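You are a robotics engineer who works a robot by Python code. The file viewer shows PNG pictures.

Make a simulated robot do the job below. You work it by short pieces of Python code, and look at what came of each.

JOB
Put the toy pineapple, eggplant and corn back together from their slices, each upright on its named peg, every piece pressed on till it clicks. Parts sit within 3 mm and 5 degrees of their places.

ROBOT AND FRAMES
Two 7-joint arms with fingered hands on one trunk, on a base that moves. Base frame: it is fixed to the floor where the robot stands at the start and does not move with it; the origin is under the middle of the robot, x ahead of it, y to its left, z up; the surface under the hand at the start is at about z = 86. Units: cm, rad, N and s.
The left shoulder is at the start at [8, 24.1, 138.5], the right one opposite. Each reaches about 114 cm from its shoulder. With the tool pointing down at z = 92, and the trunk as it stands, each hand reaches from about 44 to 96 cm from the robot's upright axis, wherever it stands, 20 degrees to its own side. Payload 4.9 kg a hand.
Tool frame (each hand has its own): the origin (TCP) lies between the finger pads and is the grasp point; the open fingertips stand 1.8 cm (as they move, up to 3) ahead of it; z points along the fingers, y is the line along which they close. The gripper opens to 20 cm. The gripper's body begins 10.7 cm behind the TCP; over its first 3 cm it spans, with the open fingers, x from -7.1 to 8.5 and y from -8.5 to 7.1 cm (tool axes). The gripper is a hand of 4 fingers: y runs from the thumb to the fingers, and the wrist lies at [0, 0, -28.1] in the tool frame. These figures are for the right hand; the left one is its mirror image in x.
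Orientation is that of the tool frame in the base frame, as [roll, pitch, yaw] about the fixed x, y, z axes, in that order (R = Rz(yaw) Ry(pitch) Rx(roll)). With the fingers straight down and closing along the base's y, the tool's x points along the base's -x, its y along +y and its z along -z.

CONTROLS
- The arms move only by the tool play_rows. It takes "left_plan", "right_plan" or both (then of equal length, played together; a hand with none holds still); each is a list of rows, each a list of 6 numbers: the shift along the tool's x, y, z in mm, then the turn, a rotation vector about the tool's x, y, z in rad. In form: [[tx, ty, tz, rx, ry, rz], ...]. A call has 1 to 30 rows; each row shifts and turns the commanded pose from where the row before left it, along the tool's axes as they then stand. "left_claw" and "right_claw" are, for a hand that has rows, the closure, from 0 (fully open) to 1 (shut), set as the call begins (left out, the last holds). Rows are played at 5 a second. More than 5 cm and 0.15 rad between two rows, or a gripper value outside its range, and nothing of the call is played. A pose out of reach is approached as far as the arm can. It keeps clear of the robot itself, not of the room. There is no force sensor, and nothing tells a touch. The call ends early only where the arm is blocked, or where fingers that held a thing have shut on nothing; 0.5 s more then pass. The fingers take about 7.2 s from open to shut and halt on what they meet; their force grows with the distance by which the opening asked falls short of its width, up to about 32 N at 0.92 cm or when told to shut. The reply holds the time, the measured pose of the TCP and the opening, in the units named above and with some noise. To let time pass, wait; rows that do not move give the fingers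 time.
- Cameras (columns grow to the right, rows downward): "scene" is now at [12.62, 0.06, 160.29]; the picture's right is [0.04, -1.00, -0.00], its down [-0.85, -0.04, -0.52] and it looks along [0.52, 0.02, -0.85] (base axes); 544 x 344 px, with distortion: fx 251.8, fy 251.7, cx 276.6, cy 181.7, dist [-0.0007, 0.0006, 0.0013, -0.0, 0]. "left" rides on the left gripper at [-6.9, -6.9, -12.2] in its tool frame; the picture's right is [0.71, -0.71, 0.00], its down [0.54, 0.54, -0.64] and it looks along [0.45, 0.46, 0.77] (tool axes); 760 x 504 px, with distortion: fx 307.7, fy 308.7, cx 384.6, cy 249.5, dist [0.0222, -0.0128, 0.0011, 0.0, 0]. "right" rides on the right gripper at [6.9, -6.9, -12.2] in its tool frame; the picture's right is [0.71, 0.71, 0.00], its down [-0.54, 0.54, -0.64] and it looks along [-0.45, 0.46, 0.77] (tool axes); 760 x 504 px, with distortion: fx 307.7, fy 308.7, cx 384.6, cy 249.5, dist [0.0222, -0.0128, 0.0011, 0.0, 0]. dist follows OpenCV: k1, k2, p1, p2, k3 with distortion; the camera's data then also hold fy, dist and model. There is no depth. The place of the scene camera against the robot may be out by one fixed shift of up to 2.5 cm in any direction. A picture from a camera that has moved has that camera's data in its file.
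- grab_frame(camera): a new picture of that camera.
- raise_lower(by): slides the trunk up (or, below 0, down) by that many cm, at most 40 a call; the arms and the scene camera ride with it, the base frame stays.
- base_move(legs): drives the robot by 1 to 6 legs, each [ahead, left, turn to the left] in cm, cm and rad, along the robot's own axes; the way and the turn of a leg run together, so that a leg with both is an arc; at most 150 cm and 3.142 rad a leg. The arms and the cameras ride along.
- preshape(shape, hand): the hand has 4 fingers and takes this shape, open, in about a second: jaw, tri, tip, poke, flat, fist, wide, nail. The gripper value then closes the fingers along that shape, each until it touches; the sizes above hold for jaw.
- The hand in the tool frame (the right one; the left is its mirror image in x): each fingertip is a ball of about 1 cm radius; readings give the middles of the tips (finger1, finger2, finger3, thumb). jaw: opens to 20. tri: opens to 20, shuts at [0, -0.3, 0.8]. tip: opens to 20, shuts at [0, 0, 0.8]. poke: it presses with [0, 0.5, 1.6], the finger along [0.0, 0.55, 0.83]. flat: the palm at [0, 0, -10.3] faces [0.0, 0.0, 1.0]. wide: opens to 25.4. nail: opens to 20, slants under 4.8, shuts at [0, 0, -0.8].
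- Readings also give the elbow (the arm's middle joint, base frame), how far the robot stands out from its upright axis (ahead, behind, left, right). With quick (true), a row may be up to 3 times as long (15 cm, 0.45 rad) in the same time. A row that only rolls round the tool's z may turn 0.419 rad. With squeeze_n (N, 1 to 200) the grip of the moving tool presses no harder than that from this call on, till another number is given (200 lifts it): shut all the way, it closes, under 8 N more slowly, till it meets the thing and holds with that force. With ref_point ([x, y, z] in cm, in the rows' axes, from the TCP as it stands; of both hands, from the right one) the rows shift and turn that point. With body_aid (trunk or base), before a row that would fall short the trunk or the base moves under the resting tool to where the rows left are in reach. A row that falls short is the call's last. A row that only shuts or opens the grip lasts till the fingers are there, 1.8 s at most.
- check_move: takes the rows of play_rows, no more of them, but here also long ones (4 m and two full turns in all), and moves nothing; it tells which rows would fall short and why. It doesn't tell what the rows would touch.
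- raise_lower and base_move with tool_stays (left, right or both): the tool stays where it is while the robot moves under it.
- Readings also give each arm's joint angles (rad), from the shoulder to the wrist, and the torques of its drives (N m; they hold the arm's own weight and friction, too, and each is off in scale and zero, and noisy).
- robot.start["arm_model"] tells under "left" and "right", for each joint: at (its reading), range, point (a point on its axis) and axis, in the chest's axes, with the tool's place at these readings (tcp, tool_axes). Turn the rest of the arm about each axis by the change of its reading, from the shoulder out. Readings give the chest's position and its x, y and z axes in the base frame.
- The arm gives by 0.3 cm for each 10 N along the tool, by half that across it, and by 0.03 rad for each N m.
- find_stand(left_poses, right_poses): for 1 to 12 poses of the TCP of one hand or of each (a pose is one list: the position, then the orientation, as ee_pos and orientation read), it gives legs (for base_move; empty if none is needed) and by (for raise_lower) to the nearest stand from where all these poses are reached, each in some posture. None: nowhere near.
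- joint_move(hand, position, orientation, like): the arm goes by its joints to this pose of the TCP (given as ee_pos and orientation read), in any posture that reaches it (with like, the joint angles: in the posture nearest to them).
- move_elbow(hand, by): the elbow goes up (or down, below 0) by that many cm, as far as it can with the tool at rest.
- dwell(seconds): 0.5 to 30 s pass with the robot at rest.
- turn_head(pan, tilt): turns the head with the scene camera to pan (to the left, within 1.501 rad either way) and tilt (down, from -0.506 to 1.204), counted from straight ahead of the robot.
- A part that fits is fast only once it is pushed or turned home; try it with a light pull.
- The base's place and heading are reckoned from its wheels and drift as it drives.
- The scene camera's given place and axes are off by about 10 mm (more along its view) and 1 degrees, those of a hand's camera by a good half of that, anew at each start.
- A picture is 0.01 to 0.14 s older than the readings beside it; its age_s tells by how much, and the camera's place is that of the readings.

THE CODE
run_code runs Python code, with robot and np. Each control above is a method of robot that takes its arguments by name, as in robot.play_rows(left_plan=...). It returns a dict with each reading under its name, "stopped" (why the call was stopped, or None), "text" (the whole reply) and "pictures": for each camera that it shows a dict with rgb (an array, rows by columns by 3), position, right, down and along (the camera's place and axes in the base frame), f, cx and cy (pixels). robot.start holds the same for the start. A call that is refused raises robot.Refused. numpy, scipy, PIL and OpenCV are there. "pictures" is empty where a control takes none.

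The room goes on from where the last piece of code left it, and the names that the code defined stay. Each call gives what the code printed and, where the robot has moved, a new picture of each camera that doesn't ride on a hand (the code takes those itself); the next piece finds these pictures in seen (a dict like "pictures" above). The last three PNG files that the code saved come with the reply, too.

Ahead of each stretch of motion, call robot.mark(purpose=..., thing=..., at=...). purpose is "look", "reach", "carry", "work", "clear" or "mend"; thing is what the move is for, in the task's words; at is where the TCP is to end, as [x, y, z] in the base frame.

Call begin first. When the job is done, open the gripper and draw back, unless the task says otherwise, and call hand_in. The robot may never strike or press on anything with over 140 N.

Request:
begin()

```text
The code runs in /workdir/runs/start0.
clock: 0.0
left_ee_pos: [54.39, 21.88, 113.03]
left_orientation: [3.141, -0.001, 3.141]
left_grip_width: 19.97
left_shape: jaw
left_fingertips: [[-10.98, -0.04, 0.86], [0.04, 10.95, 0.83], [11.06, -0.03, 0.79], [0.01, -10.98, 0.81]]
left_joint angles: [-1.014, 1.215, 1.274, 2.215, -1.44, -2.012, 0.454]
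left_joint torques: [0.77, 24.79, -9.96, 2.92, -0.12, -0.19, -0.09]
left_elbow: [33.66, -9.89, 123.86]
right_ee_pos: [62.21, -26.93, 111.98]
right_orientation: [-3.141, -0.002, -3.141]
right_grip_width: 20.0
right_shape: jaw
right_fingertips: [[10.85, -0.02, 0.83], [0.01, 10.93, 0.78], [-10.88, -0.01, 0.8], [0.08, -11.03, 0.73]]
right_joint angles: [0.918, 1.199, -1.234, 1.993, 1.339, -2.014, -0.613]
right_joint torques: [0.02, 26.42, 14.27, 3.3, -0.06, -0.28, 0.08]
right_elbow: [36.69, -55.16, 123.74]
trunk travel left (down, up): [-40.3, 43.7]
robot x, y, heading: [0.16, -0.09, 0.001]
stands out: [74.3, 30.0, 34.6, 64.6]
chest position: [0.58, -0.21, 138.59]
chest axes: [[1.0, 0.0, -0.0043], [0.0, 1.0, 0.002], [0.0043, -0.002, 1.0]]
head pan, tilt: [0.044, 1.021]
at 0 s; pictures: scene
```

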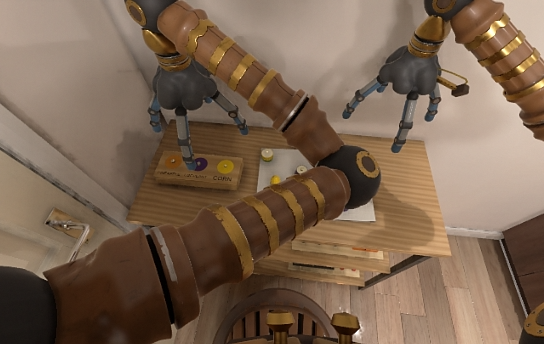

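```python
from PIL import Image
import json
def save(p,name,s=1,crop=None):
    im=Image.fromarray(np.asarray(p['rgb']).astype(np.uint8))
    if crop: im=im.crop(crop)
    if s!=1: im=im.resize((int(im.width*s),int(im.height*s)),Image.LANCZOS)
    im.save(name)
def meta(p): return {k:v for k,v in p.items() if k!='rgb'}
print(robot.start.keys())
P={}
for c in ['scene','left','right']:
    r=robot.grab_frame(camera=c)
    P[c]=r['pictures'][c]
    print(meta(P[c]))
    save(P[c],c+'.png',2)
print(r['text'])
print(robot.start['arm_model'])
```

```text
dict_keys(['stopped', 'text', 'clock', 'left_ee_pos', 'left_orientation', 'left_grip_width', 'left_shape', 'left_fingertips', 'left_joint angles', 'left_joint torques', 'left_elbow', 'right_ee_pos', 'right_orientation', 'right_grip_width', 'right_shape', 'right_fingertips', 'right_joint angles', 'right_joint torques', 'right_elbow', 'trunk travel left (down, up)', 'robot x, y, heading', 'stands out', 'chest position', 'chest axes', 'head pan, tilt', 'pictures', 'arm_model'])
{'position': array([1.2620e+01, 6.0000e-02, 1.6029e+02]), 'right': array([ 0.0436, -0.999 , -0.0022]), 'down': array([-0.8537, -0.0361, -0.5194]), 'along': array([ 0.5189,  0.0245, -0.8545]), 'f': 251.8, 'cx': 276.6, 'cy': 181.7, 'fy': 251.7, 'dist': array([-0.0007,  0.0006,  0.0013, -0.    ,  0.    ]), 'model': 'radial', 'age_s': 0.019}
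{'position': array([ 61.34,  15.07, 125.22]), 'right': array([-0.7071, -0.7071, -0.0015]), 'down': array([-0.5416,  0.5403,  0.6441]), 'along': array([-0.4546,  0.4563, -0.7649]), 'f': 307.7, 'cx': 384.6, 'cy': 249.5, 'fy': 308.7, 'dist': array([ 0.0222, -0.0128,  0.0011,  0.    ,  0.    ]), 'model': 'radial', 'age_s': 0.023}
{'position': array([ 55.31, -33.88, 124.31]), 'right': array([-0.7074,  0.7068,  0.0016]), 'down': array([0.5428, 0.5418, 0.6417]), 'along': array([ 0.4526,  0.4549, -0.7669]), 'f': 307.7, 'cx': 384.6, 'cy': 249.5, 'fy': 308.7, 'dist': array([ 0.0222, -0.0128,  0.0011,  0.    ,  0.    ]), 'model': 'radial', 'age_s': 0.018}
taken
{'left': {'at': [-1.01351, 1.21527, 1.27444, 2.21395, -1.44025, -2.01254, 0.45413], 'range': [[-1.8675, 1.8675], [-1.15192, 2.16421], [-2.56563, 2.56563], [0.03491, 2.56563], [-2.86234, 2.86234], [-2.00713, 2.00713], [-3.00197, 3.00197]], 'point': [[7.35, 24.4, 11.03], [7.4, 24.37, 0.0], [14.07, 13.69, -4.62], [33.22, -9.5, -14.25], [42.21, -0.34, -9.06], [53.25, 22.5, 2.95], [53.3, 22.48, -4.04]], 'axis': [[-0.0043, 0.002, 1.0], [-0.8487, -0.5289, -0.0026], [-0.4974, 0.7963, 0.3443], [-0.0756, -0.4352, 0.8972], [-0.3933, -0.8138, -0.4279], [0.8987, -0.4386, 0.0082], [-0.0075, 0.0032, 1.0]], 'slides': [False, False, False, False, False, False, False], 'tcp': [53.46, 22.41, -25.12], 'tool_axes': [[-1.0, -0.0001, -0.0075], [-0.0001, 1.0, -0.0032], [0.0075, -0.0032, -1.0]]}, 'right': {'at': [0.91769, 1.19939, -1.23412, 1.99247, 1.33797, -2.01411, -0.61348], 'range': [[-1.8675, 1.8675], [-1.15192, 2.16421], [-2.56563, 2.56563], [0.03491, 2.56563], [-2.86234, 2.86234], [-2.00713, 2.00713], [-3.00197, 3.00197]], 'point': [[7.35, -23.79, 11.13], [7.4, -23.82, 0.1], [15.02, -33.75, -4.72], [36.19, -54.96, -14.68], [46.55, -47.17, -9.82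], [61.06, -26.39, 2.25], [61.11, -26.42, -4.75]], 'axis': [[0.0043, -0.002, -1.0], [-0.7942, -0.6076, -0.0022], [0.5677, -0.7408, -0.359], [-0.058, -0.471, 0.8802], [0.5168, 0.7402, 0.4301], [0.8177, -0.5756, 0.008], [0.0073, -0.0035, -1.0]], 'slides': [False, False, False, False, False, False, False], 'tcp': [61.26, -26.49, -25.82], 'tool_axes': [[-1.0, -0.0002, -0.0073], [-0.0001, 1.0, -0.0035], [0.0073, -0.0035, -1.0]]}}
at 0 s; pictures: scene.png, left.png, right.png
```

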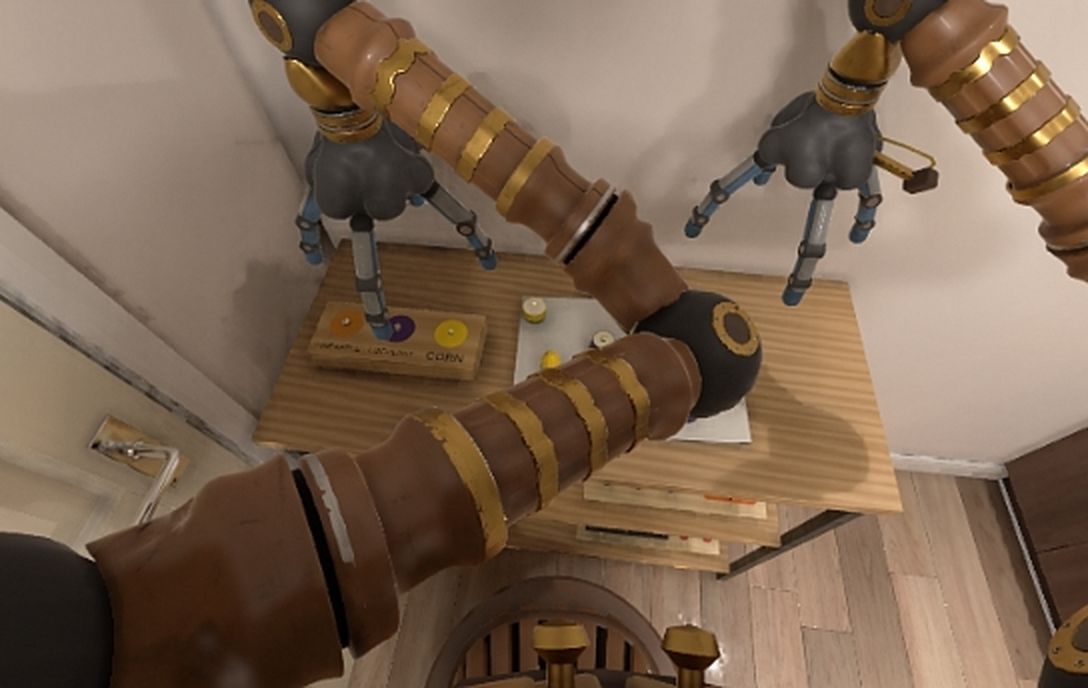

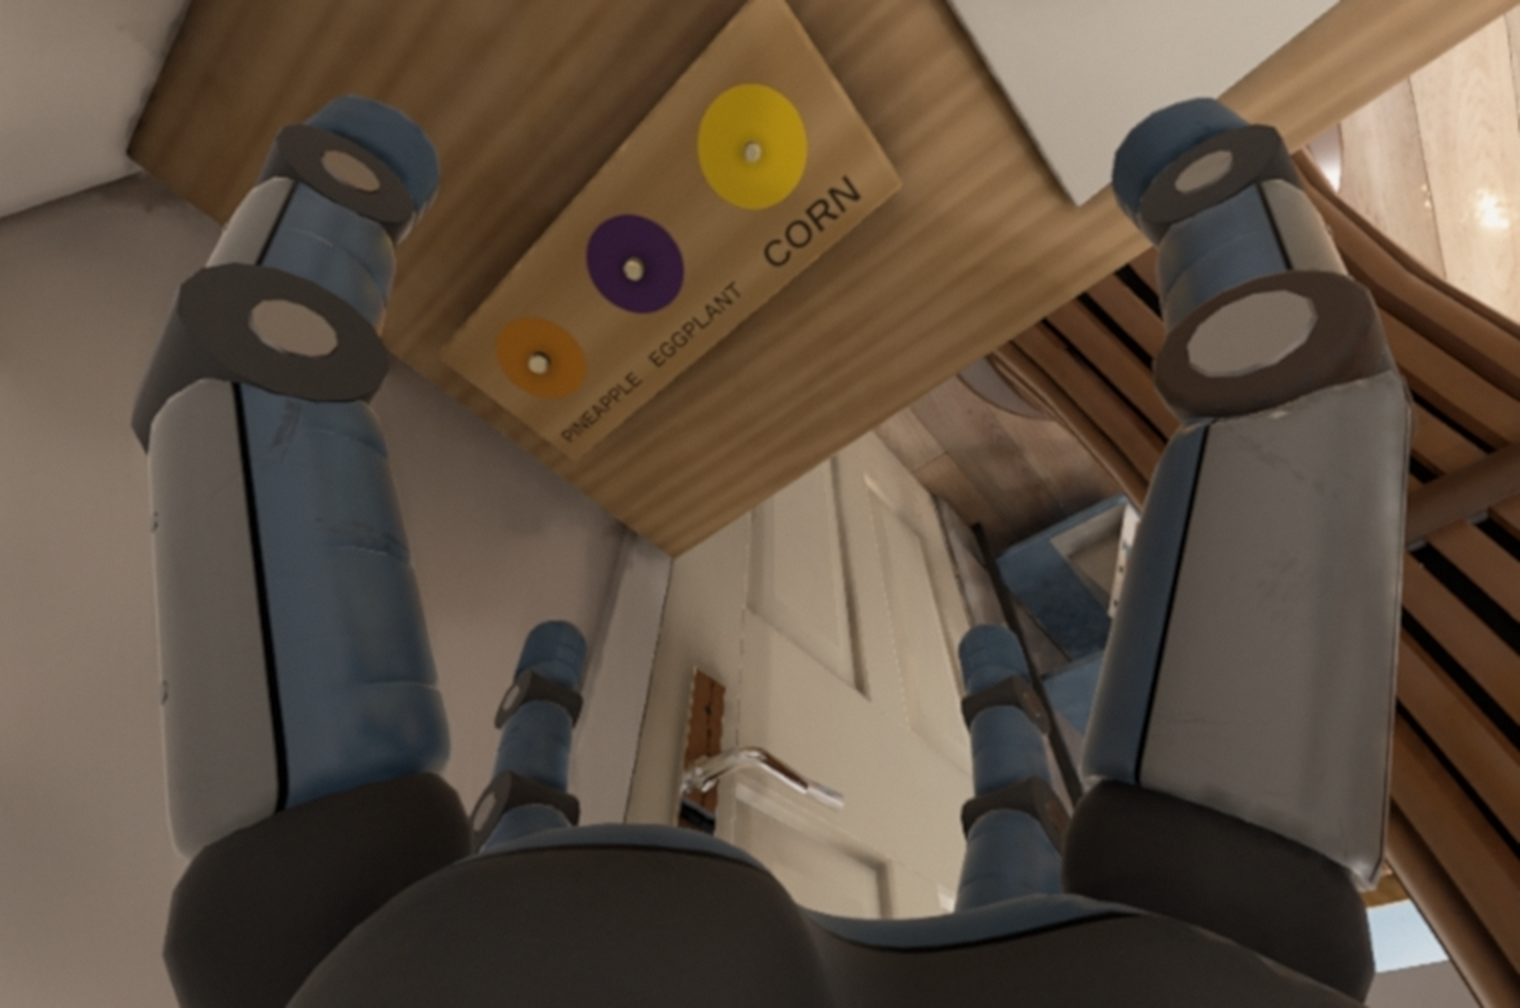

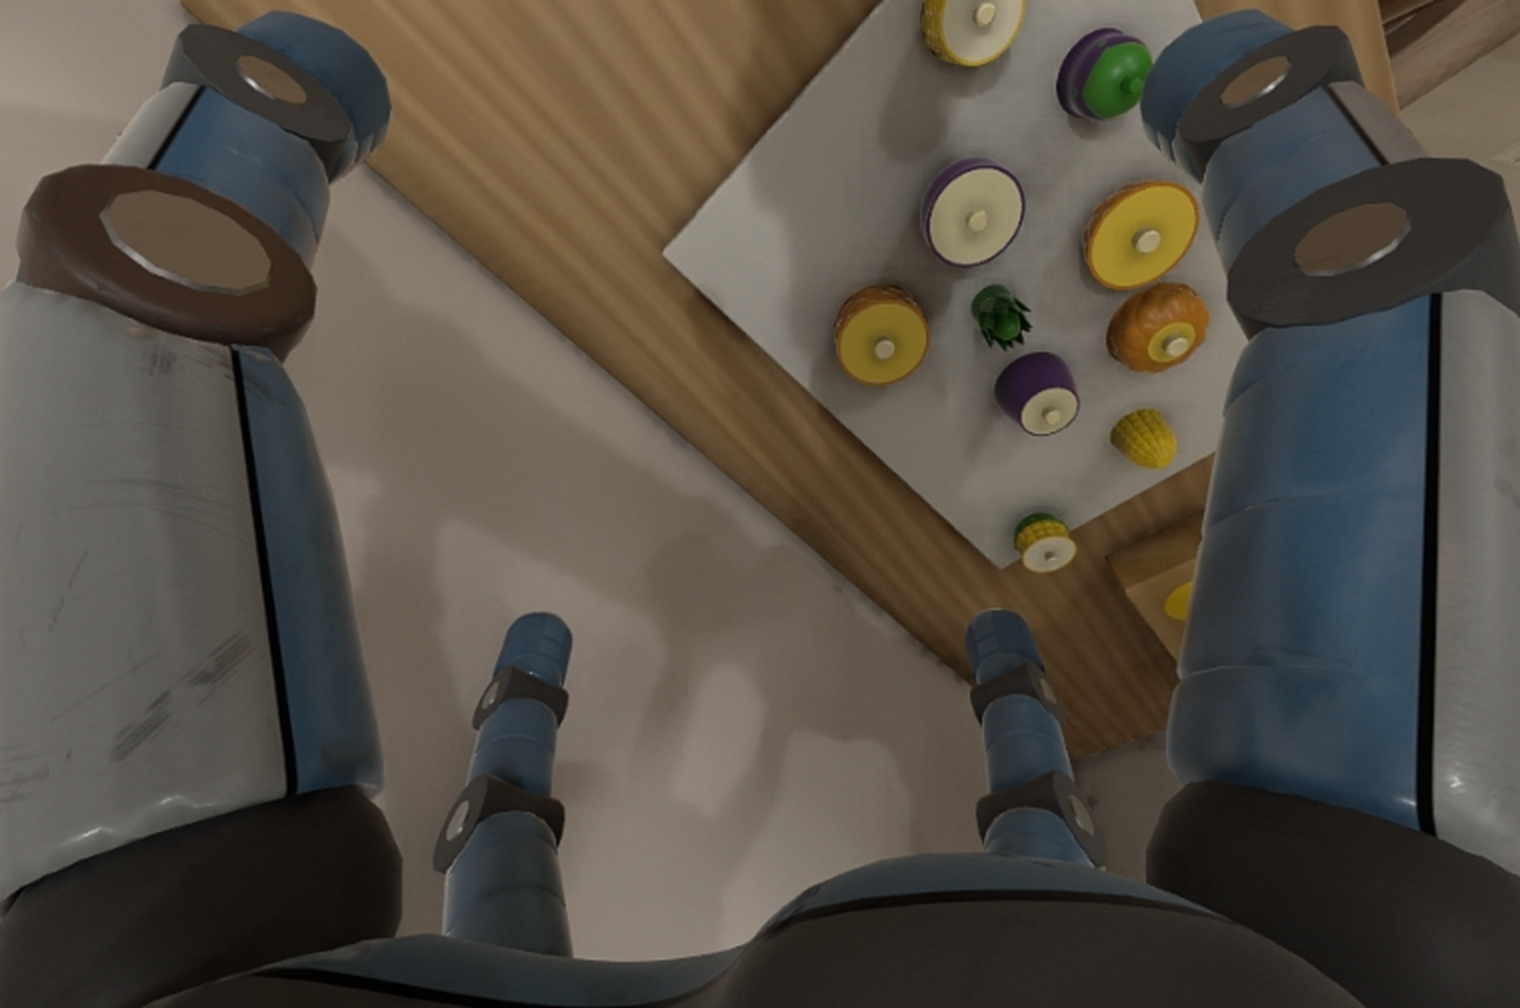

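```python
import cv2
from scipy.spatial.transform import Rotation as Rot
def K(p): return np.array([[p['f'],0,p['cx']],[0,p.get('fy',p['f']),p['cy']],[0,0,1]])
def Rc(p):
    M=np.array([p['right'],p['down'],p['along']]).T
    U,_,V=np.linalg.svd(M); return U@V
def ray(p,u,v):
    x=cv2.undistortPoints(np.array([[[u,v]]],float),K(p),np.array(p['dist'],float))[0,0]
    d=Rc(p)@np.array([x[0],x[1],1]); return np.array(p['position'],float),d/np.linalg.norm(d)
def onz(p,u,v,z):
    o,d=ray(p,u,v); return o+d*(z-o[2])/d[2]
def proj(p,X):
    X=np.atleast_2d(np.array(X,float)); Xc=(X-np.array(p['position']))@Rc(p)
    return cv2.projectPoints(Xc,np.zeros(3),np.zeros(3),K(p),np.array(p['dist'],float))[0][:,0]
def tri(obs):
    A=np.zeros((3,3));b=np.zeros(3);rs=[]
    for p,u,v in obs:
        o,d=ray(p,u,v);M=np.eye(3)-np.outer(d,d);A+=M;b+=M@o;rs.append((o,M))
    X=np.linalg.solve(A,b); return X,[round(float(np.linalg.norm(M@(X-o))),2) for o,M in rs]
np.set_printoptions(precision=2,suppress=True,linewidth=160)
P0=dict(P)
S,L,R_=P['scene'],P['left'],P['right']
print('table',[onz(S,u/2,v/2,86) for u,v in [(343,240),(849,282),(902,512),(252,441)]])
print('mat corner',tri([(S,522/2,297/2),(R_,1002/2,569/2)]))
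print('corn peg',tri([(S,451/2,331/2),(L,752/2,152/2)]))
print('pine peg',tri([(S,346/2,322/2),(L,538/2,364/2)]))
print('table corner',tri([(S,252/2,441/2),(L,676/2,556/2)]),tri([(S,343/2,240/2),(L,128/2,154/2)]))
print('corn bottom',tri([(S,534/2,305/2),(R_,1051/2,556/2)]))
print('egg mid',tri([(S,604/2,339/2),(R_,1052/2,416/2)]))
for n,(u,v) in dict(cornmid=(985,14),eggtop=(1131,87),eggbot=(977,220),pinemid=(1148,240),pinetop=(1177,347),pinebot=(884,348),crown=(1008,327),eggmid=(1052,416),corntip=(1158,455),cornbot=(1051,556)).items():
    print(n,onz(R_,u/2,v/2,90))
print([onz(R_,u/2,v/2,86) for u,v in [(663,253),(1002,569),(180,0),(970,680)]])
print([onz(L,u/2,v/2,86) for u,v in [(1077,206),(128,154),(676,556)]])
save(R_,'a.png',4,(390,0,640,300))
save(S,'b.png',5,(140,120,390,240))
save(L,'c.png',4,(210,0,470,240))
```

```text
table [array([85.31, 46.18, 86.  ]), array([ 78.39, -53.56,  86.  ]), array([ 34.55, -49.84,  86.  ]), array([41.42, 49.14, 86.  ])]
mat corner (array([69.19,  8.05, 88.05]), [1.02, 1.02])
corn peg (array([57.86, 19.13, 94.55]), [0.66, 0.66])
pine peg (array([58.92, 35.57, 94.56]), [0.05, 0.05])
table corner (array([40.47, 47.44, 88.25]), [0.18, 0.18]) (array([78.64, 41.68, 92.36]), [0.5, 0.5])
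corn bottom (array([64.57,  5.4 , 91.68]), [1.09, 1.09])
egg mid (array([58.1 , -6.46, 92.12]), [0.88, 0.88])
cornmid [ 49.43 -26.35  90.  ]
eggtop [ 46.1  -19.25  90.  ]
eggbot [ 54.35 -19.3   90.  ]
pinemid [ 48.47 -11.94  90.  ]
pinetop [49.89 -4.62 90.  ]
pinebot [ 62.3  -17.01  90.  ]
crown [ 56.34 -12.9   90.  ]
eggmid [57.57 -5.47 90.  ]
corntip [54.04  2.47 90.  ]
cornbot [64.04  6.22 90.  ]
[array([ 68.75, -29.46,  86.  ]), array([68.96,  9.32, 86.  ]), array([ 75.84, -53.49,  86.  ]), array([80.52, 21.84, 86.  ])]
[array([41.16,  9.57, 86.  ]), array([81.62, 46.1 , 86.  ]), array([39.23, 49.16, 86.  ])]
at 0 s; pictures: a.png, b.png, c.png
```

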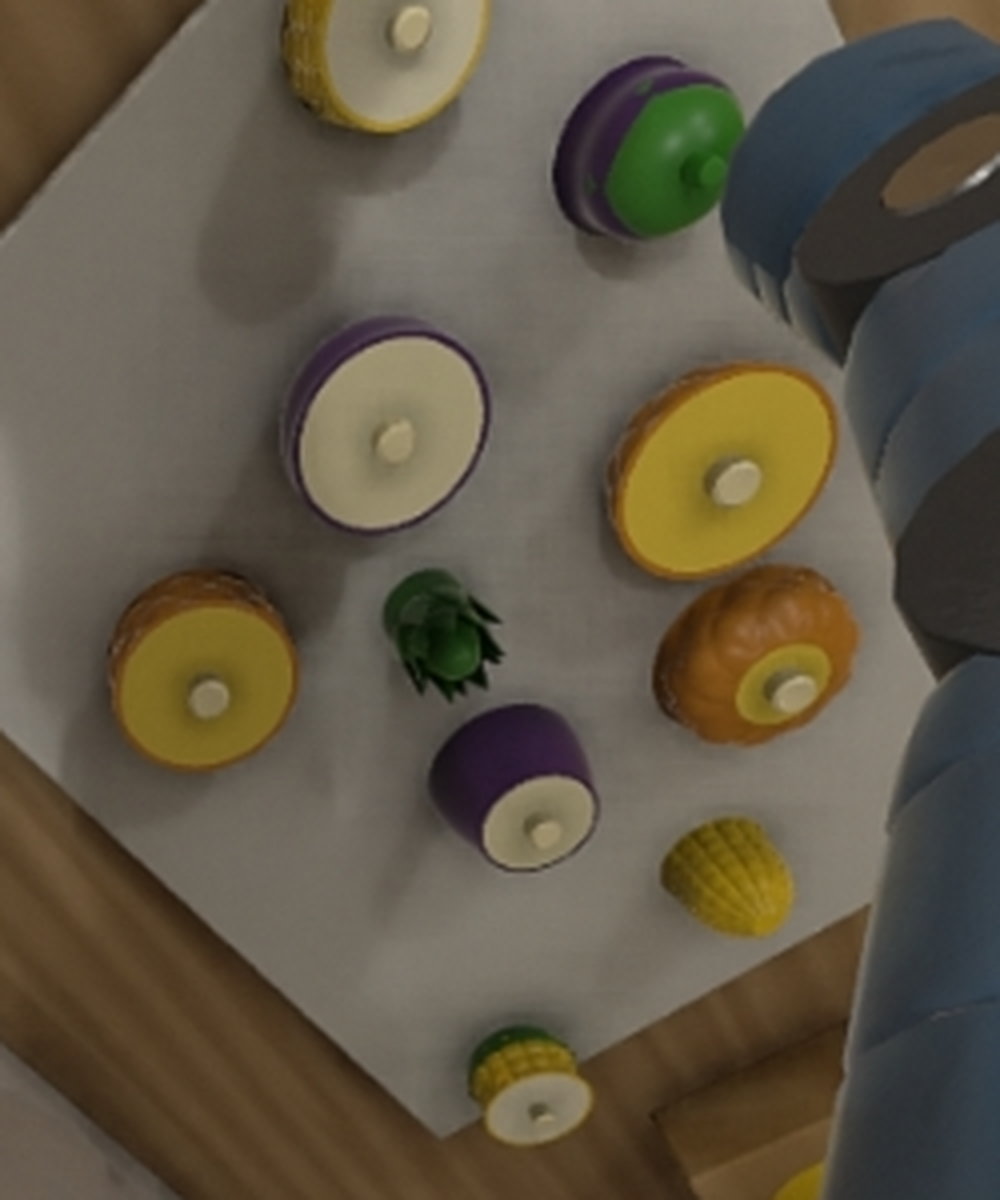

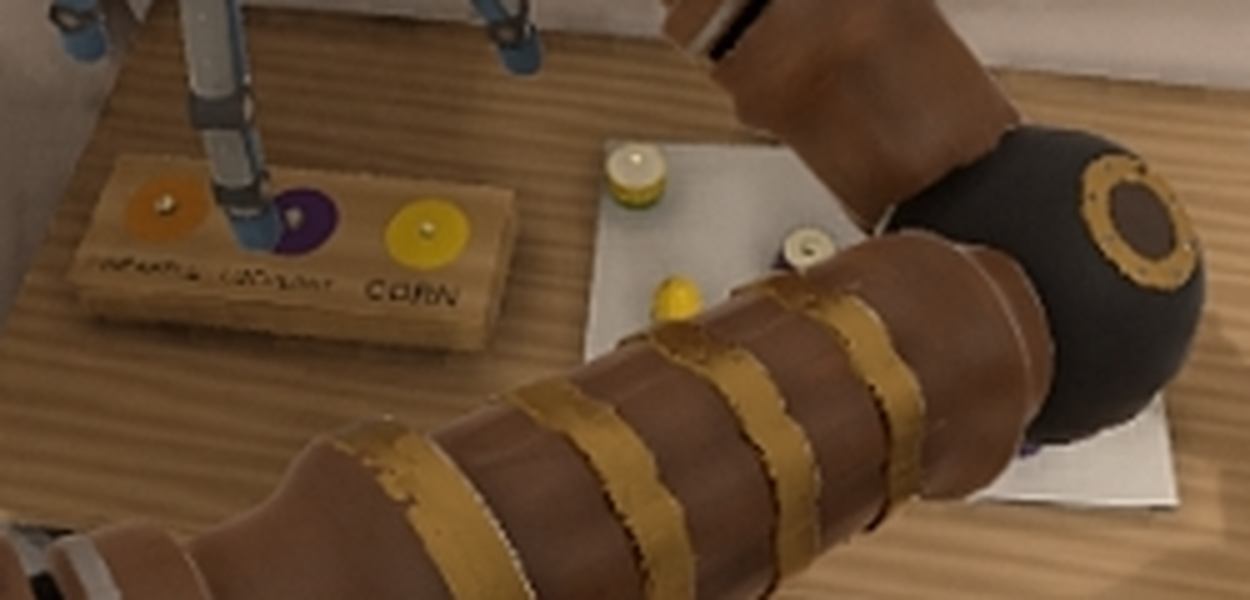

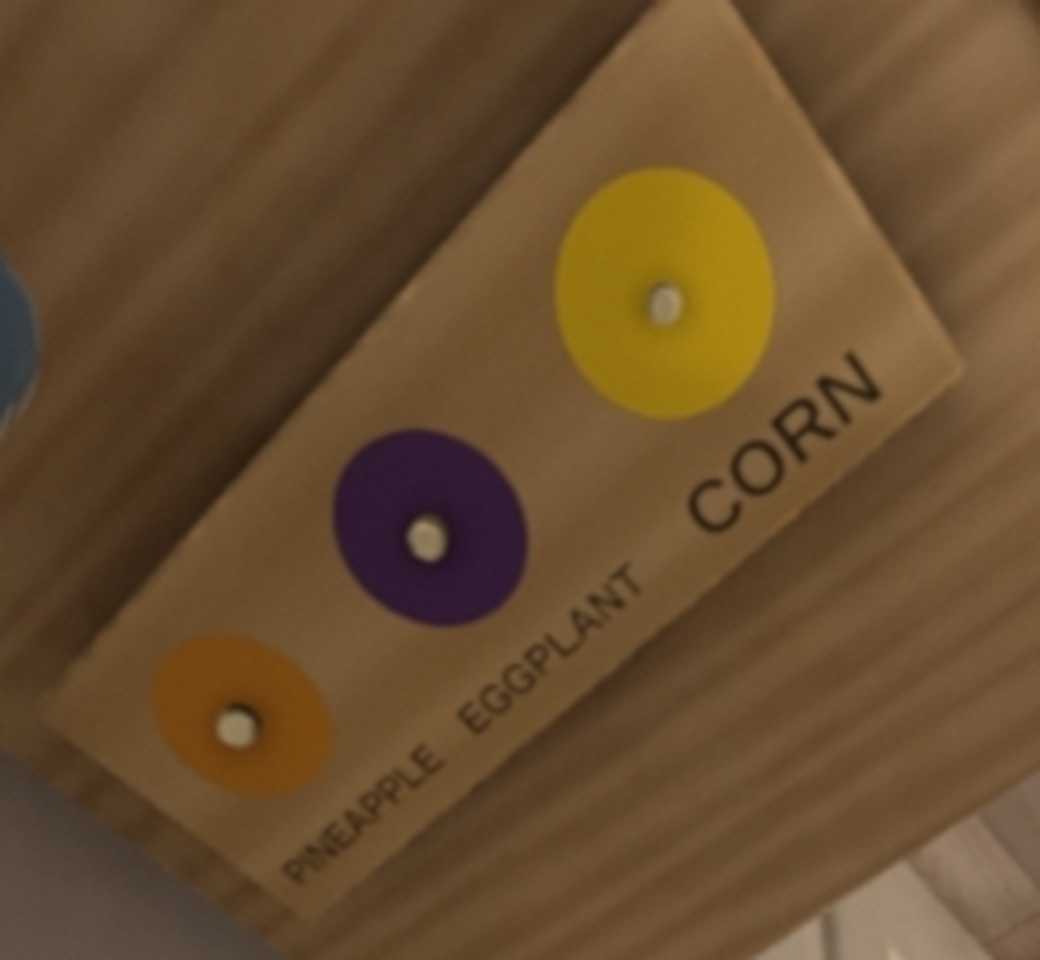

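```python
from scipy.optimize import least_squares
AM=robot.start['arm_model']; st=robot.start
def fk(hand,q,state=None):
    state=state or st
    m=AM[hand]; T=np.eye(4); pts=[]
    for i in range(7):
        p=np.array(m['point'][i]);a=np.array(m['axis'][i]);a=a/np.linalg.norm(a)
        pts.append((T@np.r_[p,1])[:3])
        Ri=Rot.from_rotvec(a*(q[i]-m['at'][i])).as_matrix();Ti=np.eye(4);Ti[:3,:3]=Ri;Ti[:3,3]=p-Ri@p
        T=T@Ti
    tcp=(T@np.r_[m['tcp'],1])[:3];Rt=T[:3,:3]@np.array(m['tool_axes']).T
    C=np.array(state['chest axes']).T;c=np.array(state['chest position'])
    return C@tcp+c,C@Rt,np.array(pts)@C.T+c
for h in ['left','right']:
    t,Rt,pts=fk(h,st[h+'_joint angles']);print(t,Rt.round(4).tolist(),pts[3],pts[5])
print('handle',tri([(S,175/2,452/2),(L,752/2,755/2)]),tri([(S,105/2,445/2),(L,692/2,780/2)]))
print('blue',[onz(L,u/2,v/2,0) for u,v in [(997,555),(980,525),(935,497)]])
print('elbow proj',proj(L,[[-24,26,108],[-24,26,90],[0,26,94],[10,26,90]])*2)
def ik(hand,pos,Rt,q0,elb=None,w=0.01):
    lo,hi=np.array(AM[hand]['range']).T
    def f(q):
        t,Rr,pts=fk(hand,q)
        r=list(t-pos)+list(30*Rot.from_matrix(Rt.T@Rr).as_rotvec())
        r+=list(w*(pts[3]-elb)) if elb is not None else list(w*(q-q0))
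        return r
    s=least_squares(f,np.clip(q0,lo+1e-3,hi-1e-3),bounds=(lo,hi));return s.x,s.cost
def Rleft(pitch,yaw=0):
    z=np.array([np.cos(pitch)*np.cos(yaw),np.cos(pitch)*np.sin(yaw),np.sin(pitch)])
    up=np.array([0,0,1.])-z[2]*z;up/=np.linalg.norm(up)
    A=np.array([[-.7071,-.7071,0],[0,0,1.]]);A=np.vstack([A,np.cross(A[0],A[1])])
    B=np.array([up,z,np.cross(up,z)])
    return Rot.from_matrix(B.T@A).as_matrix()
qL=np.array(st['left_joint angles'])
for pitch,pos in [(0.3,[36,27,102]),(0.6,[35,27,103])]:
    q,c=ik('left',np.array(pos),Rleft(pitch),np.array([0,-.7,0,1.8,0,.8,0.]),elb=np.array([-25,30,108]))
    print(q,c)
    for s in np.linspace(0,1,9):
        t,Rt,pts=fk('left',qL+(q-qL)*s);print('  ',t,Rt[:,2],pts[3],pts[5])
def Rdown(yaw): return Rot.from_euler('xyz',[np.pi,0,np.pi+yaw]).as_matrix()
qR=np.array(st['right_joint angles'])
for pos in [(59,37,93),(59,37,110),(49,-26,88),(46,-19,88),(46,-19,105),(64,6,88)]:
  for yaw in [0,0.8]:
    q,c=ik('right',np.array(pos),Rdown(yaw),qR);print(pos,yaw,q,round(c,4),fk('right',q)[2][3])
```

```text
[ 53.92  22.26 113.3 ] [[-1.0, -0.0002, 0.0043], [-0.0001, 1.0, -0.0004], [-0.0043, -0.0004, -1.0]] [ 33.72  -9.69 124.17] [ 53.8   22.27 141.37]
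[ 61.69 -26.63 112.45] [[-1.0, -0.0002, 0.0024], [-0.0003, 1.0, -0.0005], [-0.0024, -0.0005, -1.0]] [ 36.69 -55.15 123.63] [ 61.63 -26.61 140.52]
handle (array([ 32.68,  45.79, 103.64]), [0.31, 0.31]) (array([ 32.68,  53.28, 103.67]), [1.25, 1.25])
blue [array([-73.98,  58.28,   0.  ]), array([-60.56,  55.31,   0.  ]), array([-43.58,  58.19,   0.  ])]
elbow proj [[1342.52  948.23]
 [1232.23  759.11]
 [1159.61  708.01]
 [1089.91  623.1 ]]
[-0.15 -1.03  0.08  2.24  0.21  0.67  2.22] 0.001271884165372135
   [ 53.92  22.26 113.3 ] [ 0. -0. -1.] [ 33.72  -9.69 124.17] [ 53.8   22.27 141.37]
   [ 61.36  37.   115.15] [ 0.27  0.48 -0.84] [ 33.74  -2.68 113.45] [ 53.81  23.53 138.59]
   [ 67.58  44.79 120.81] [ 0.5   0.73 -0.46] [ 30.67   5.76 104.5 ] [ 53.44  24.31 133.8 ]
   [ 72.23  44.6  124.26] [ 0.72  0.69 -0.1 ] [24.46 14.47 97.97] [ 52.06  25.27 126.99]
   [ 73.67  39.23 122.08] [0.89 0.45 0.12] [15.48 22.31 94.37] [ 48.8   26.68 118.7 ]
   [ 70.07  32.65 115.33] [0.97 0.15 0.19] [ 4.55 28.27 94.02] [ 42.87  28.33 109.91]
   [ 61.3   27.7  107.94] [ 0.97 -0.07  0.21] [-7.2  31.67 97.01] [ 33.94  29.56 101.94]
   [ 49.24  25.76 103.27] [ 0.96 -0.13  0.25] [-18.45  32.2  103.2 ] [22.34 29.41 96.14]
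   [ 36.  27. 102.] [ 0.96 -0.    0.3 ] [-27.84  30.05 112.17] [ 9.18 27.   93.7 ]
[-0.17 -0.9   0.08  2.05  0.16  1.02  2.26] 4.67608238702292e-05
   [ 53.92  22.26 113.3 ] [ 0. -0. -1.] [ 33.72  -9.69 124.17] [ 53.8   22.27 141.37]
   [ 62.68  37.12 115.76] [ 0.29  0.5  -0.82] [ 33.95  -3.04 114.06] [ 54.65  23.11 138.73]
   [ 70.19  44.31 122.33] [ 0.54  0.74 -0.41] [ 31.37   4.9  105.46] [ 55.15  23.6  133.85]
   [ 75.67  42.93 126.36] [ 0.75  0.66 -0.01] [25.91 13.14 98.93] [ 54.62  24.36 126.7 ]
   [ 77.22  36.42 124.29] [0.89 0.38 0.23] [17.84 20.68 94.93] [ 52.13  25.7  117.74]
   [ 73.11  29.38 117.45] [0.94 0.07 0.34] [ 7.79 26.62 93.76] [ 46.78  27.44 107.93]
   [ 63.43  24.98 109.92] [ 0.9  -0.14  0.4 ] [-3.3  30.3  95.57] [38.05 28.91 98.59]
   [ 50.13  24.36 104.9 ] [ 0.86 -0.17  0.49] [-14.32  31.39 100.3 ] [26.09 29.1  91.2 ]
   [ 35.  27. 103.] [ 0.83 -0.    0.56] [-24.09  29.91 107.7 ] [11.83 27.   87.15]
(59, 37, 93) 0 [-0.46  1.22 -1.31  0.87  1.14 -1.54 -0.28] 0.0002 [ 44.16  -1.61 124.24]
(59, 37, 93) 0.8 [-0.46  1.24 -1.36  0.87  1.18 -1.51 -1.07] 0.0002 [ 44.45  -1.66 124.93]
(59, 37, 110) 0 [-0.42  1.4  -1.24  1.    1.24 -1.74 -0.21] 0.0002 [ 46.72  -2.2  132.25]
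(59, 37, 110) 0.8 [-0.42  1.42 -1.28  0.99  1.28 -1.72 -1.  ] 0.0002 [ 46.92  -2.35 132.96]
(49, -26, 88) 0 [ 1.27  0.99 -1.85  2.19  0.94 -1.7  -0.61] 0.0 [ 22.7  -57.94 113.11]
(49, -26, 88) 0.8 [ 1.22  1.14 -1.92  2.19  1.02 -1.57 -1.32] 0.0001 [ 25.53 -60.12 118.45]
(46, -19, 88) 0 [ 1.16  0.95 -1.89  2.25  0.9  -1.75 -0.43] 0.0 [ 25.86 -54.97 111.4 ]
(46, -19, 88) 0.8 [ 1.09  1.1  -1.94  2.25  0.98 -1.61 -1.13] 0.0001 [ 29.42 -57.01 116.94]
(46, -19, 105) 0 [ 1.    1.05 -1.48  2.41  1.27 -2.01 -0.26] 0.0 [ 32.49 -54.67 116.75]
(46, -19, 105) 0.8 [ 1.01  1.12 -1.51  2.41  1.3  -1.94 -1.04] 0.0 [ 33.04 -55.94 119.35]
(64, 6, 88) 0 [ 0.29  0.99 -1.44  1.54  0.98 -1.67 -0.39] 0.0 [ 45.22 -30.96 114.47]
(64, 6, 88) 0.8 [ 0.3   1.07 -1.53  1.54  1.06 -1.59 -1.14] 0.0001 [ 46.66 -31.67 117.1 ]
at 0 s; pictures: none, as the robot has not moved
```

```python
camL=np.array([-6.9,-6.9,-12.2]);axL=np.array([[.7071,-.7071,0],[.541,.541,-.644],[.455,.456,.765]])
handpts=np.array([[11,0,.8,1.2],[-11,0,.8,1.2],[0,11,.8,1.2],[0,-11,.8,1.2],[0,0,-13,7.5],[-6.9,-6.9,-12.2,2.5],[0,0,-21,4.5]])
def spheres(q):
    t,Rt,pts=fk('left',q)
    X=list(t+handpts[:,:3]@Rt.T);r=list(handpts[:,3])
    for s in (0,.33,.66,1): X.append(pts[3]*(1-s)+pts[5]*s);r.append(6.5)
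    return np.array(X),np.array(r),t,Rt,pts
def boxd(X,lo,hi):
    d=np.maximum(np.array(lo)-X,X-np.array(hi));return np.linalg.norm(np.maximum(d,0),axis=1)+np.minimum(d.max(1),0)
def clear(q):
    X,r,t,Rt,pts=spheres(q)
    D=np.array([boxd(X,[37,-55,0],[85,50,86]),boxd(X,[50,13,0],[66,43,94]),boxd(X,[43,-30,0],[68,9,93]),boxd(X,[19,44,101],[35,55,106]),48-0.07*(X[:,0]-40)-X[:,1],79-X[:,0],np.hypot(X[:,0],X[:,1])-14])-r
    return D.min(0)
def view(q):
    t,Rt,pts=fk('left',q);c=t+Rt@camL
    T=np.array([[58,19,92],[59,36,92],[58,19,108],[59,36,108]])
    Y=((T-c)@Rt)@axL.T;return np.c_[384.6+307.7*Y[:,0]/np.maximum(Y[:,2],1),249.5+308.7*Y[:,1]/np.maximum(Y[:,2],1)],c
def cost(x,n):
    qs=[qL]+list(x.reshape(n,7));res=[]
    for a,b in zip(qs[:-1],qs[1:]):
        for s in np.linspace(0.1,1,10): res+=list(np.maximum(0,4.5-clear(a+(b-a)*s)))
        res+=list(0.1*(b-a))
    q=qs[-1];X,r,t,Rt,pts=spheres(q)
    res+=list(np.maximum(0,X[:,0]+r-40))+list(np.maximum(0,-31-(X[:,0]-r))*.5)+list(np.maximum(0,X[:7,2]+r[:7]-116)*.5)+list(np.maximum(0,12-X[:7,1])*.5)
    uv,c=view(q)
    res+=list(np.maximum(0,abs(uv[:,0]-385)-130)*.05)+list(np.maximum(0,abs(uv[:,1]-210)-160)*.05)
    res+=[0.05*np.linalg.norm(c-[58,27,100]),0.1*(c[2]-104)]
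    return res
lo,hi=np.array(AM['left']['range']).T
rng=np.random.default_rng(0);sol=[]
import time;t0=time.time()
for q0 in [[-.17,-.9,.08,2.05,.16,1.02,2.26],[-.17,-.9,.08,2.05,-2.7,-1.02,-.9],[-.17,-.9,.08,2.05,-1.5,-.8,-.9],[-.17,-.9,.08,2.05,-1.5,-.8,1.5],[-.17,-.9,.08,2.05,-.5,-.6,-.7]]:
    s=least_squares(cost,np.clip(q0,lo+.06,hi-.06),bounds=(lo+.05,hi-.05),args=(1,),max_nfev=40)
    q=s.x;t,Rt,pts=fk('left',q);sol.append(q)
    print(round(s.cost,2),q,t,Rt[:,2],pts[3],view(q)[0].round().tolist(),view(q)[1],min(clear(qL+(q-qL)*s).min() for s in np.linspace(0,1,30)),time.time()-t0)
```

```text
58.25 [-0.51 -1.1   0.    2.52  1.02  0.34 -0.24] [ 37.25  17.1  104.88] [ 0.98 -0.22  0.03] [-25.2   42.72 114.7 ] [[506.0, 175.0], [484.0, 295.0], [363.0, 176.0], [370.0, 294.0]] [ 23.23  10.24 104.33] -1.686677708319604 0.8733975887298584
15.23 [-0.75 -0.77 -0.02  1.99 -2.34 -1.58 -1.26] [ 33.01  27.44 103.96] [0.67 0.37 0.65] [-12.66  43.13 103.52] [[410.0, 391.0], [295.0, 325.0], [465.0, 275.0], [351.0, 220.0]] [ 17.62  25.64 101.96] 1.0861099336777063 1.4421091079711914
16.45 [-0.73 -0.79 -0.03  2.01 -2.09 -1.65 -0.62] [32.16 33.77 99.41] [0.66 0.58 0.47] [-13.57  43.13 104.07] [[338.0, 403.0], [279.0, 281.0], [442.0, 339.0], [387.0, 230.0]] [17.12 33.32 95.18] 1.4994723404014199 2.5075252056121826
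27.85 [-0.62 -1.02 -0.16  1.87 -2.41 -1.59 -0.34] [20.96 30.5  95.11] [0.84 0.26 0.48] [-21.65  44.62 111.77] [[334.0, 267.0], [275.0, 180.0], [409.0, 217.0], [360.0, 130.0]] [ 6.41 35.52 92.43] -0.2818204125763488 3.3025455474853516
29.93 [-0.62 -1.04 -0.16  1.9  -2.37 -1.42 -0.27] [23.08 28.97 92.53] [0.92 0.21 0.35] [-22.16  44.7  112.4 ] [[353.0, 225.0], [302.0, 124.0], [437.0, 183.0], [398.0, 78.0]] [ 8.81 35.22 91.28] 0.46299432327725043 4.153482675552368
at 0 s; pictures: none, as the robot has not moved
```

```python
sol=[]
for q0 in [[-.17,-.9,.08,2.05,.16,1.02,2.26],[-.17,-.9,.08,2.05,-2.7,-1.02,-.9],[-.17,-.9,.08,2.05,-1.5,-.8,-.9]]:
    q0=np.clip(q0,lo+.06,hi-.06)
    x0=np.r_[[-.2,.3,.2,2.1,-.8,-1.0,.4],q0]
    s=least_squares(cost,x0,bounds=(np.tile(lo+.05,2),np.tile(hi-.05,2)),args=(2,),max_nfev=60)
    qm,q=s.x.reshape(2,7);t,Rt,pts=fk('left',q);sol.append((qm,q))
    print(round(s.cost,2),qm,q,t,Rt[:,2],pts[3],view(q)[0].round().tolist(),view(q)[1])
    for a,b in [(qL,qm),(qm,q)]:
        for u in np.linspace(.2,1,5):
            qq=a+(b-a)*u;t,Rt,pts=fk('left',qq);print('    ',t,Rt[:,2],pts[3],pts[5],clear(qq).min().round(1),clear(qq).argmin())
```

```text
1.97 [-0.72  0.83  0.04  2.43 -1.   -1.11  0.8 ] [-0.33 -0.96 -0.01  2.12  0.46  0.96  2.08] [ 34.69  25.42 101.55] [0.9  0.08 0.44] [-24.56  35.09 109.66] [[419.0, 282.0], [293.0, 257.0], [447.0, 159.0], [309.0, 131.0]] [ 19.42  26.05 104.81]
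     [ 60.2   28.62 122.39] [ 0.32  0.3  -0.9 ] [ 34.83  -7.68 121.81] [ 51.22  20.33 147.66] 6.1 2
     [ 64.25  31.02 134.39] [ 0.59  0.51 -0.63] [ 35.52  -5.64 119.37] [ 47.82  16.7  152.09] 4.5 2
     [ 65.4   28.54 147.21] [ 0.77  0.59 -0.26] [ 35.78  -3.59 116.84] [ 43.89  12.02 154.41] 6.0 1
     [ 63.35  21.41 158.52] [0.85 0.52 0.14] [ 35.61  -1.5  114.21] [ 39.61   6.96 154.63] 8.4 3
     [ 58.05  10.98 166.44] [0.82 0.31 0.48] [ 35.     0.65 111.51] [ 35.06   2.17 152.97] 13.0 3
     [ 63.46  -0.57 155.3 ] [ 0.81 -0.06  0.58] [ 27.3    9.88 100.66] [ 40.74   0.98 138.89] 8.5 0
     [ 63.21  -5.6  138.5 ] [ 0.76 -0.33  0.55] [15.79 19.33 94.64] [ 41.77   3.68 122.95] 4.5 7
     [ 57.74  -1.93 122.57] [ 0.75 -0.4   0.53] [ 1.94 27.37 94.22] [ 36.83   9.38 107.65] 4.8 8
     [ 48.64   9.35 110.19] [ 0.82 -0.25  0.52] [-12.23  32.81  99.45] [25.72 16.48 95.65] 4.6 4
     [ 34.69  25.42 101.55] [0.9  0.08 0.44] [-24.56  35.09 109.66] [ 9.53 23.1  89.3 ] 4.5 10
1.66 [-0.68  0.39  0.25  2.27 -1.45 -1.81 -0.14] [-0.48 -1.06  0.05  2.28 -2.34 -0.67 -1.5 ] [36.88 25.5  99.25] [ 0.99 -0.    0.15] [-24.64  41.53 113.09] [[438.0, 206.0], [300.0, 203.0], [453.0, 49.0], [276.0, 49.0]] [ 23.35  25.52 107.07]
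     [ 55.59  28.22 116.76] [ 0.09  0.27 -0.96] [ 34.15  -6.   118.05] [ 53.07  20.6  143.66] 6.7 2
     [ 56.69  31.63 120.31] [ 0.16  0.51 -0.85] [ 33.51  -1.79 112.31] [ 52.2   17.32 144.03] 4.5 2
     [ 57.49  32.56 122.99] [ 0.23  0.69 -0.69] [ 31.72   2.75 107.07] [ 51.08  13.16 142.25] 5.8 2
     [ 58.    31.37 124.05] [ 0.31  0.8  -0.51] [ 28.75   7.43 102.47] [ 49.42   8.82 138.41] 8.4 0
     [ 58.    28.61 123.06] [ 0.4   0.85 -0.35] [24.6  12.04 98.68] [ 46.83   4.84 132.96] 6.9 7
     [ 54.77  32.99 121.52] [0.38 0.93 0.01] [15.19 19.85 94.49] [ 44.22   6.98 121.19] 4.5 7
     [ 51.9   33.72 120.05] [0.47 0.82 0.33] [ 4.64 27.29 93.93] [ 38.79  10.73 110.68] 6.5 8
     [ 49.08  31.56 116.32] [0.65 0.57 0.5 ] [-6.16 33.69 97.06] [ 30.75  15.52 102.37] 5.5 1
     [ 44.77  28.22 109.14] [0.86 0.27 0.43] [-16.23  38.54 103.63] [20.61 20.68 96.99] 4.5 2
     [36.88 25.5  99.25] [ 0.99 -0.    0.15] [-24.64  41.53 113.09] [ 9.12 25.54 95.04] 4.5 2
2.04 [-0.81  0.57  0.5   2.22 -1.42 -1.72  0.75] [-0.47 -0.96  0.    2.07 -2.62 -1.09 -0.89] [ 33.45  25.46 101.18] [0.87 0.06 0.48] [-22.59  39.52 109.51] [[378.0, 288.0], [254.0, 243.0], [423.0, 176.0], [295.0, 121.0]] [ 18.25  28.57 103.02]
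     [ 55.9   27.13 115.89] [ 0.09  0.23 -0.97] [ 33.82  -7.14 119.38] [ 53.5   20.64 143.1 ] 7.7 2
     [ 57.6   30.38 118.95] [ 0.16  0.44 -0.88] [ 33.35  -4.25 114.81] [ 53.09  18.   143.74] 5.0 2
     [ 59.13  31.86 121.94] [ 0.24  0.61 -0.75] [ 32.29  -1.07 110.51] [ 52.5   14.69 143.13] 4.5 2
     [ 60.52  31.61 124.33] [ 0.32  0.73 -0.6 ] [ 30.6    2.31 106.54] [ 51.65  11.01 141.21] 6.0 2
     [ 61.7   29.79 125.68] [ 0.4   0.8  -0.44] [ 28.27   5.84 102.98] [ 50.36   7.3  138.06] 5.8 1
     [ 57.01  34.52 123.39] [ 0.27  0.96 -0.06] [20.48 14.96 96.46] [ 49.51   7.52 125.15] 4.9 7
     [ 52.58  35.5  121.44] [0.27 0.9  0.34] [10.44 23.78 93.77] [ 45.13  10.14 111.98] 5.5 7
     [ 48.25  33.39 117.47] [0.41 0.67 0.61] [-0.91 31.28 95.16] [ 36.69  14.49 100.23] 4.6 10
     [ 42.56  29.61 110.41] [0.65 0.36 0.67] [-12.35  36.67 100.57] [24.33 19.47 91.63] 6.3 1
     [ 33.45  25.46 101.18] [0.87 0.06 0.48] [-22.59  39.52 109.51] [ 8.94 23.81 87.6 ] 4.9 10
at 0 s; pictures: none, as the robot has not moved
```

```python
def cost2(x):
    q=x[7:];pts=fk('left',q)[2]
    return cost(x,2)+[0.6*max(0,pts[3][1]-36)]
s=least_squares(cost2,np.r_[sol[1][0],sol[1][1]],bounds=(np.tile(lo+.05,2),np.tile(hi-.05,2)),max_nfev=80)
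qm,qp=s.x.reshape(2,7);print(s.cost,qm,qp,view(qp))
for a,b in [(qL,qm),(qm,qp)]:
    for u in np.linspace(.125,1,8):
        qq=a+(b-a)*u;X,r,t,Rt,pts=spheres(qq);print('    ',t,Rt[:,2],pts[3],pts[5],clear(qq).min().round(1),clear(qq).argmin(),X[:4][X[:4,1].argmax()])
```

```text
1.80320880924346 [-0.78  0.37  0.41  2.11 -1.67 -1.64 -0.54] [-0.35 -0.98 -0.01  2.14 -2.67 -0.81 -1.25] (array([[419.09, 230.79],
       [286.94, 228.16],
       [425.49,  88.14],
       [269.94,  89.05]]), array([ 21.03,  23.33, 104.26]))
     [ 54.8   26.37 114.59] [ 0.02  0.19 -0.98] [ 33.69  -7.72 120.17] [ 54.14  20.93 142.12] 8.4 2 [ 56.3   37.21 115.95]
     [ 55.56  29.68 116.29] [ 0.04  0.38 -0.92] [ 33.3   -5.48 116.31] [ 54.42  19.06 142.25] 5.8 2 [ 58.6   39.73 119.67]
     [ 56.26  32.1  118.2 ] [ 0.06  0.55 -0.84] [ 32.55  -3.02 112.64] [ 54.62  16.78 141.66] 4.6 2 [ 60.86  40.77 123.23]
     [ 56.95  33.58 120.09] [ 0.08  0.69 -0.72] [ 31.43  -0.37 109.19] [ 54.67  14.23 140.3 ] 4.8 2 [ 63.08  40.41 126.21]
     [ 57.64  34.12 121.75] [ 0.11  0.8  -0.58] [ 29.93   2.43 106.  ] [ 54.52  11.55 138.15] 6.2 0 [ 49.75  39.9  126.84]
     [ 58.31  33.76 122.96] [ 0.15  0.89 -0.44] [ 28.04   5.35 103.1 ] [ 54.05   8.86 135.22] 6.7 0 [ 51.88  39.25 130.05]
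     [ 58.91  32.59 123.56] [ 0.2   0.94 -0.29] [ 25.77   8.35 100.52] [ 53.19   6.3  131.59] 6.6 7 [ 54.2   37.17 132.41]
     [ 59.37  30.72 123.38] [ 0.27  0.95 -0.14] [23.14 11.38 98.31] [ 51.82   3.97 127.35] 5.3 7 [ 56.55  33.87 133.57]
     [ 57.06  33.07 123.35] [0.25 0.96 0.11] [18.47 16.73 95.57] [ 50.13   6.06 120.17] 4.4 7 [ 46.7   36.69 122.28]
     [ 54.91  33.89 122.96] [0.27 0.9  0.35] [12.99 21.75 94.04] [ 47.34   8.65 113.25] 4.8 7 [ 54.67  38.67 113.02]
     [ 52.92  33.42 121.71] [0.34 0.78 0.53] [ 6.87 26.23 93.76] [ 43.41  11.58 106.86] 5.3 1 [ 50.86  40.76 113.75]
     [ 50.92  32.02 119.29] [0.45 0.62 0.64] [ 0.34 30.01 94.74] [ 38.32  14.62 101.22] 4.5 10 [ 47.39  41.15 114.19]
     [ 48.58  30.06 115.56] [0.58 0.45 0.68] [-6.36 32.94 96.96] [32.16 17.53 96.54] 5.1 10 [ 44.24  40.07 113.88]
     [ 45.5   27.85 110.64] [0.73 0.28 0.63] [-12.96  34.94 100.37] [25.07 20.09 93.03] 7.3 10 [ 41.2   37.84 112.51]
     [ 41.3   25.59 104.89] [0.86 0.13 0.5 ] [-19.2   35.98 104.87] [17.27 22.07 90.81] 3.8 2 [ 37.91  34.77 109.98]
     [35.67 23.34 98.82] [0.95 0.   0.31] [-24.82  36.08 110.34] [ 9.02 23.31 90.01] 4.5 2 [ 33.99  31.13 106.44]
at 0 s; pictures: none, as the robot has not moved
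```

```python
def eul(Rm): return Rot.from_matrix(Rm).as_euler('xyz').tolist()
tp=fk('left',qp)[0]
robot.mark(purpose='clear',thing='left arm away from the pegs and slices',at=tp.round(1).tolist())
for q in (qm,qp):
    t,Rt,_=fk('left',q)
    r=robot.joint_move(hand='left',position=t.tolist(),orientation=eul(Rt),like=q.tolist())
    print(r['stopped'],r['left_ee_pos'],r['left_joint angles'],r['left_elbow'])
    if r['stopped'] or np.abs(np.array(r['left_joint angles'])-q).max()>0.25: break
print(r['text'])
for c in ['left','right']:
    P[c]=robot.grab_frame(camera=c)['pictures'][c];save(P[c],c+'.png',2)
```

```text
Traceback (most recent call last):
  File "code7", line 7, in <module>
    r=robot.joint_move(hand='left',position=t.tolist(),orientation=eul(Rt),like=q.tolist())
Refused: it found no way there; nothing moved
at 0 s; pictures: scene
```

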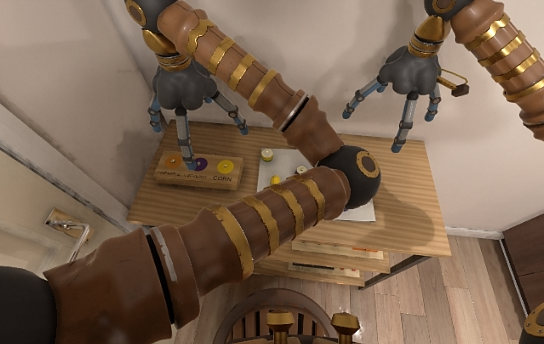

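```python
def rows_from(poses):
    out=[]
    for (p0,R0),(p1,R1) in zip(poses[:-1],poses[1:]):
        out.append([float(v) for v in np.r_[10*R0.T@(np.array(p1)-np.array(p0)),Rot.from_matrix(R0.T@R1).as_rotvec()]])
    return out
def simik(hand,q,poses):
    q=np.array(q,float);out=[]
    for p,Rt in poses:
        for it in range(6):
            t,Rr,_=fk(hand,q);e=np.r_[(p-t)/100,Rot.from_matrix(Rt@Rr.T).as_rotvec()]
            J=np.zeros((6,7))
            for i in range(7):
                d=np.zeros(7);d[i]=1e-5;t2,R2,_=fk(hand,q+d);J[:,i]=np.r_[(t2-t)/100,Rot.from_matrix(R2@np.linalg.inv(Rr)).as_rotvec()]/1e-5
            q=q+np.linalg.pinv(J)@e*(.5 if it<3 else 1)
        out.append(q.copy())
    return out
qs=[qL+(qm-qL)*u for u in np.linspace(0,1,18)]+[qm+(qp-qm)*u for u in np.linspace(0,1,23)[1:]]
posesL=[(fk('left',q)[0],Rot.from_matrix(fk('left',q)[1]).as_matrix()) for q in qs]
rowsL=rows_from(posesL);A=np.array(rowsL)
print(np.linalg.norm(A[:,:3],axis=1).max(),np.linalg.norm(A[:,3:],axis=1).max())
for q in simik('left',qL,posesL)[::3]: print(q,fk('left',q)[2][3],clear(q).min().round(1))
print(robot.check_move(left_plan=rows_from(posesL[::3]))['text'])
```

```text
32.38156729132694 0.1257552808509219
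[-1.01  1.22  1.27  2.21 -1.44 -2.01  0.45] [ 33.72  -9.69 124.17] 12.6
[-1.    1.11  1.16  2.2  -1.51 -1.89  0.27] [ 33.32  -8.1  120.33] 7.2
[-1.    1.01  1.07  2.18 -1.57 -1.77  0.1 ] [ 32.03  -6.6  116.42] 4.7
[-1.02  0.89  1.    2.16 -1.64 -1.65 -0.07] [ 29.83  -4.94 112.29] 5.0
[-1.07  0.76  0.96  2.14 -1.7  -1.54 -0.23] [ 26.74  -2.77 107.95] 6.4
[-1.13  0.62  0.93  2.13 -1.75 -1.46 -0.39] [ 22.87   0.34 103.57] 2.4
[-1.2   0.43  0.93  2.12 -1.82 -1.4  -0.53] [18.73  5.73 99.09] -0.9
[-1.26  0.19  0.95  2.12 -1.91 -1.38 -0.63] [14.55 14.85 95.17] 0.3
[-1.32 -0.1   0.91  2.12 -1.95 -1.44 -0.79] [10.71 26.7  93.85] 5.9
[-1.32 -0.37  0.77  2.13 -1.97 -1.5  -0.99] [ 7.51 37.85 95.84] 4.9
[-1.29 -0.58  0.59  2.13 -2.   -1.51 -1.19] [ 4.26 45.7  99.37] -1.7
[-1.26 -0.75  0.4   2.13 -2.02 -1.48 -1.39] [  1.12  51.06 103.3 ] -6.8
[-1.23 -0.88  0.21  2.14 -2.03 -1.43 -1.61] [ -1.85  54.59 107.07] -10.2
[-1.2  -0.98  0.02  2.14 -2.01 -1.37 -1.83] [ -4.78  56.7  110.4 ] -12.1
every row is in reach
left fingertips at the last pose, as now bent (base frame): [[34.3, 30.9, 106.3], [39.1, 30.9, 91.5], [39.2, 15.4, 91.5], [34.4, 15.4, 106.3]]
at 0 s; pictures: scene
```

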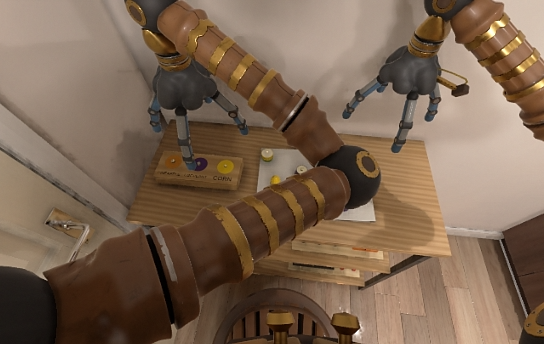

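```python
r=robot.play_rows(left_plan=rowsL[:12])
print(r['stopped'],r['left_ee_pos'],r['left_joint angles'],r['left_elbow'],r['chest position'])
qn=np.array(r['left_joint angles'])
for tgt in (qm,qp):
    print([clear(qn+(tgt-qn)*u).min().round(1) for u in np.linspace(0,1,12)])
```

```text
None [58.55, 33.58, 122.31] [-1.161, 0.88, 1.108, 2.143, -1.77, -1.398, -0.208] [25.98, -7.04, 111.25] [0.55, -0.22, 138.63]
[np.float64(6.0), np.float64(6.1), np.float64(6.1), np.float64(6.2), np.float64(6.1), np.float64(6.1), np.float64(6.0), np.float64(5.9), np.float64(5.8), np.float64(5.6), np.float64(5.5), np.float64(5.3)]
[np.float64(6.0), np.float64(4.7), np.float64(4.0), np.float64(2.6), np.float64(1.5), np.float64(1.6), np.float64(2.7), np.float64(4.4), np.float64(5.5), np.float64(6.5), np.float64(3.5), np.float64(4.5)]
at 4 s; pictures: scene
```

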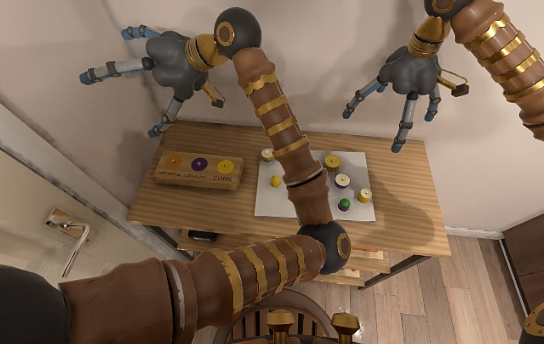

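```python
for q in (qm,qp):
    t,Rt,_=fk('left',q)
    r=robot.joint_move(hand='left',position=t.tolist(),orientation=eul(Rt),like=q.tolist())
    print(r['stopped'],r['left_ee_pos'],r['left_joint angles'],r['left_elbow'])
    if r['stopped'] or np.abs(np.array(r['left_joint angles'])-q).max()>0.25: break
print(r['text'])
for c in ['left','right']:
    P[c]=robot.grab_frame(camera=c)['pictures'][c];save(P[c],c+'.png',2)
```

```text
Traceback (most recent call last):
  File "code10", line 4, in <module>
    r=robot.joint_move(hand='left',position=t.tolist(),orientation=eul(Rt),like=q.tolist())
Refused: it found no way there; nothing moved
at 4 s; pictures: scene
```

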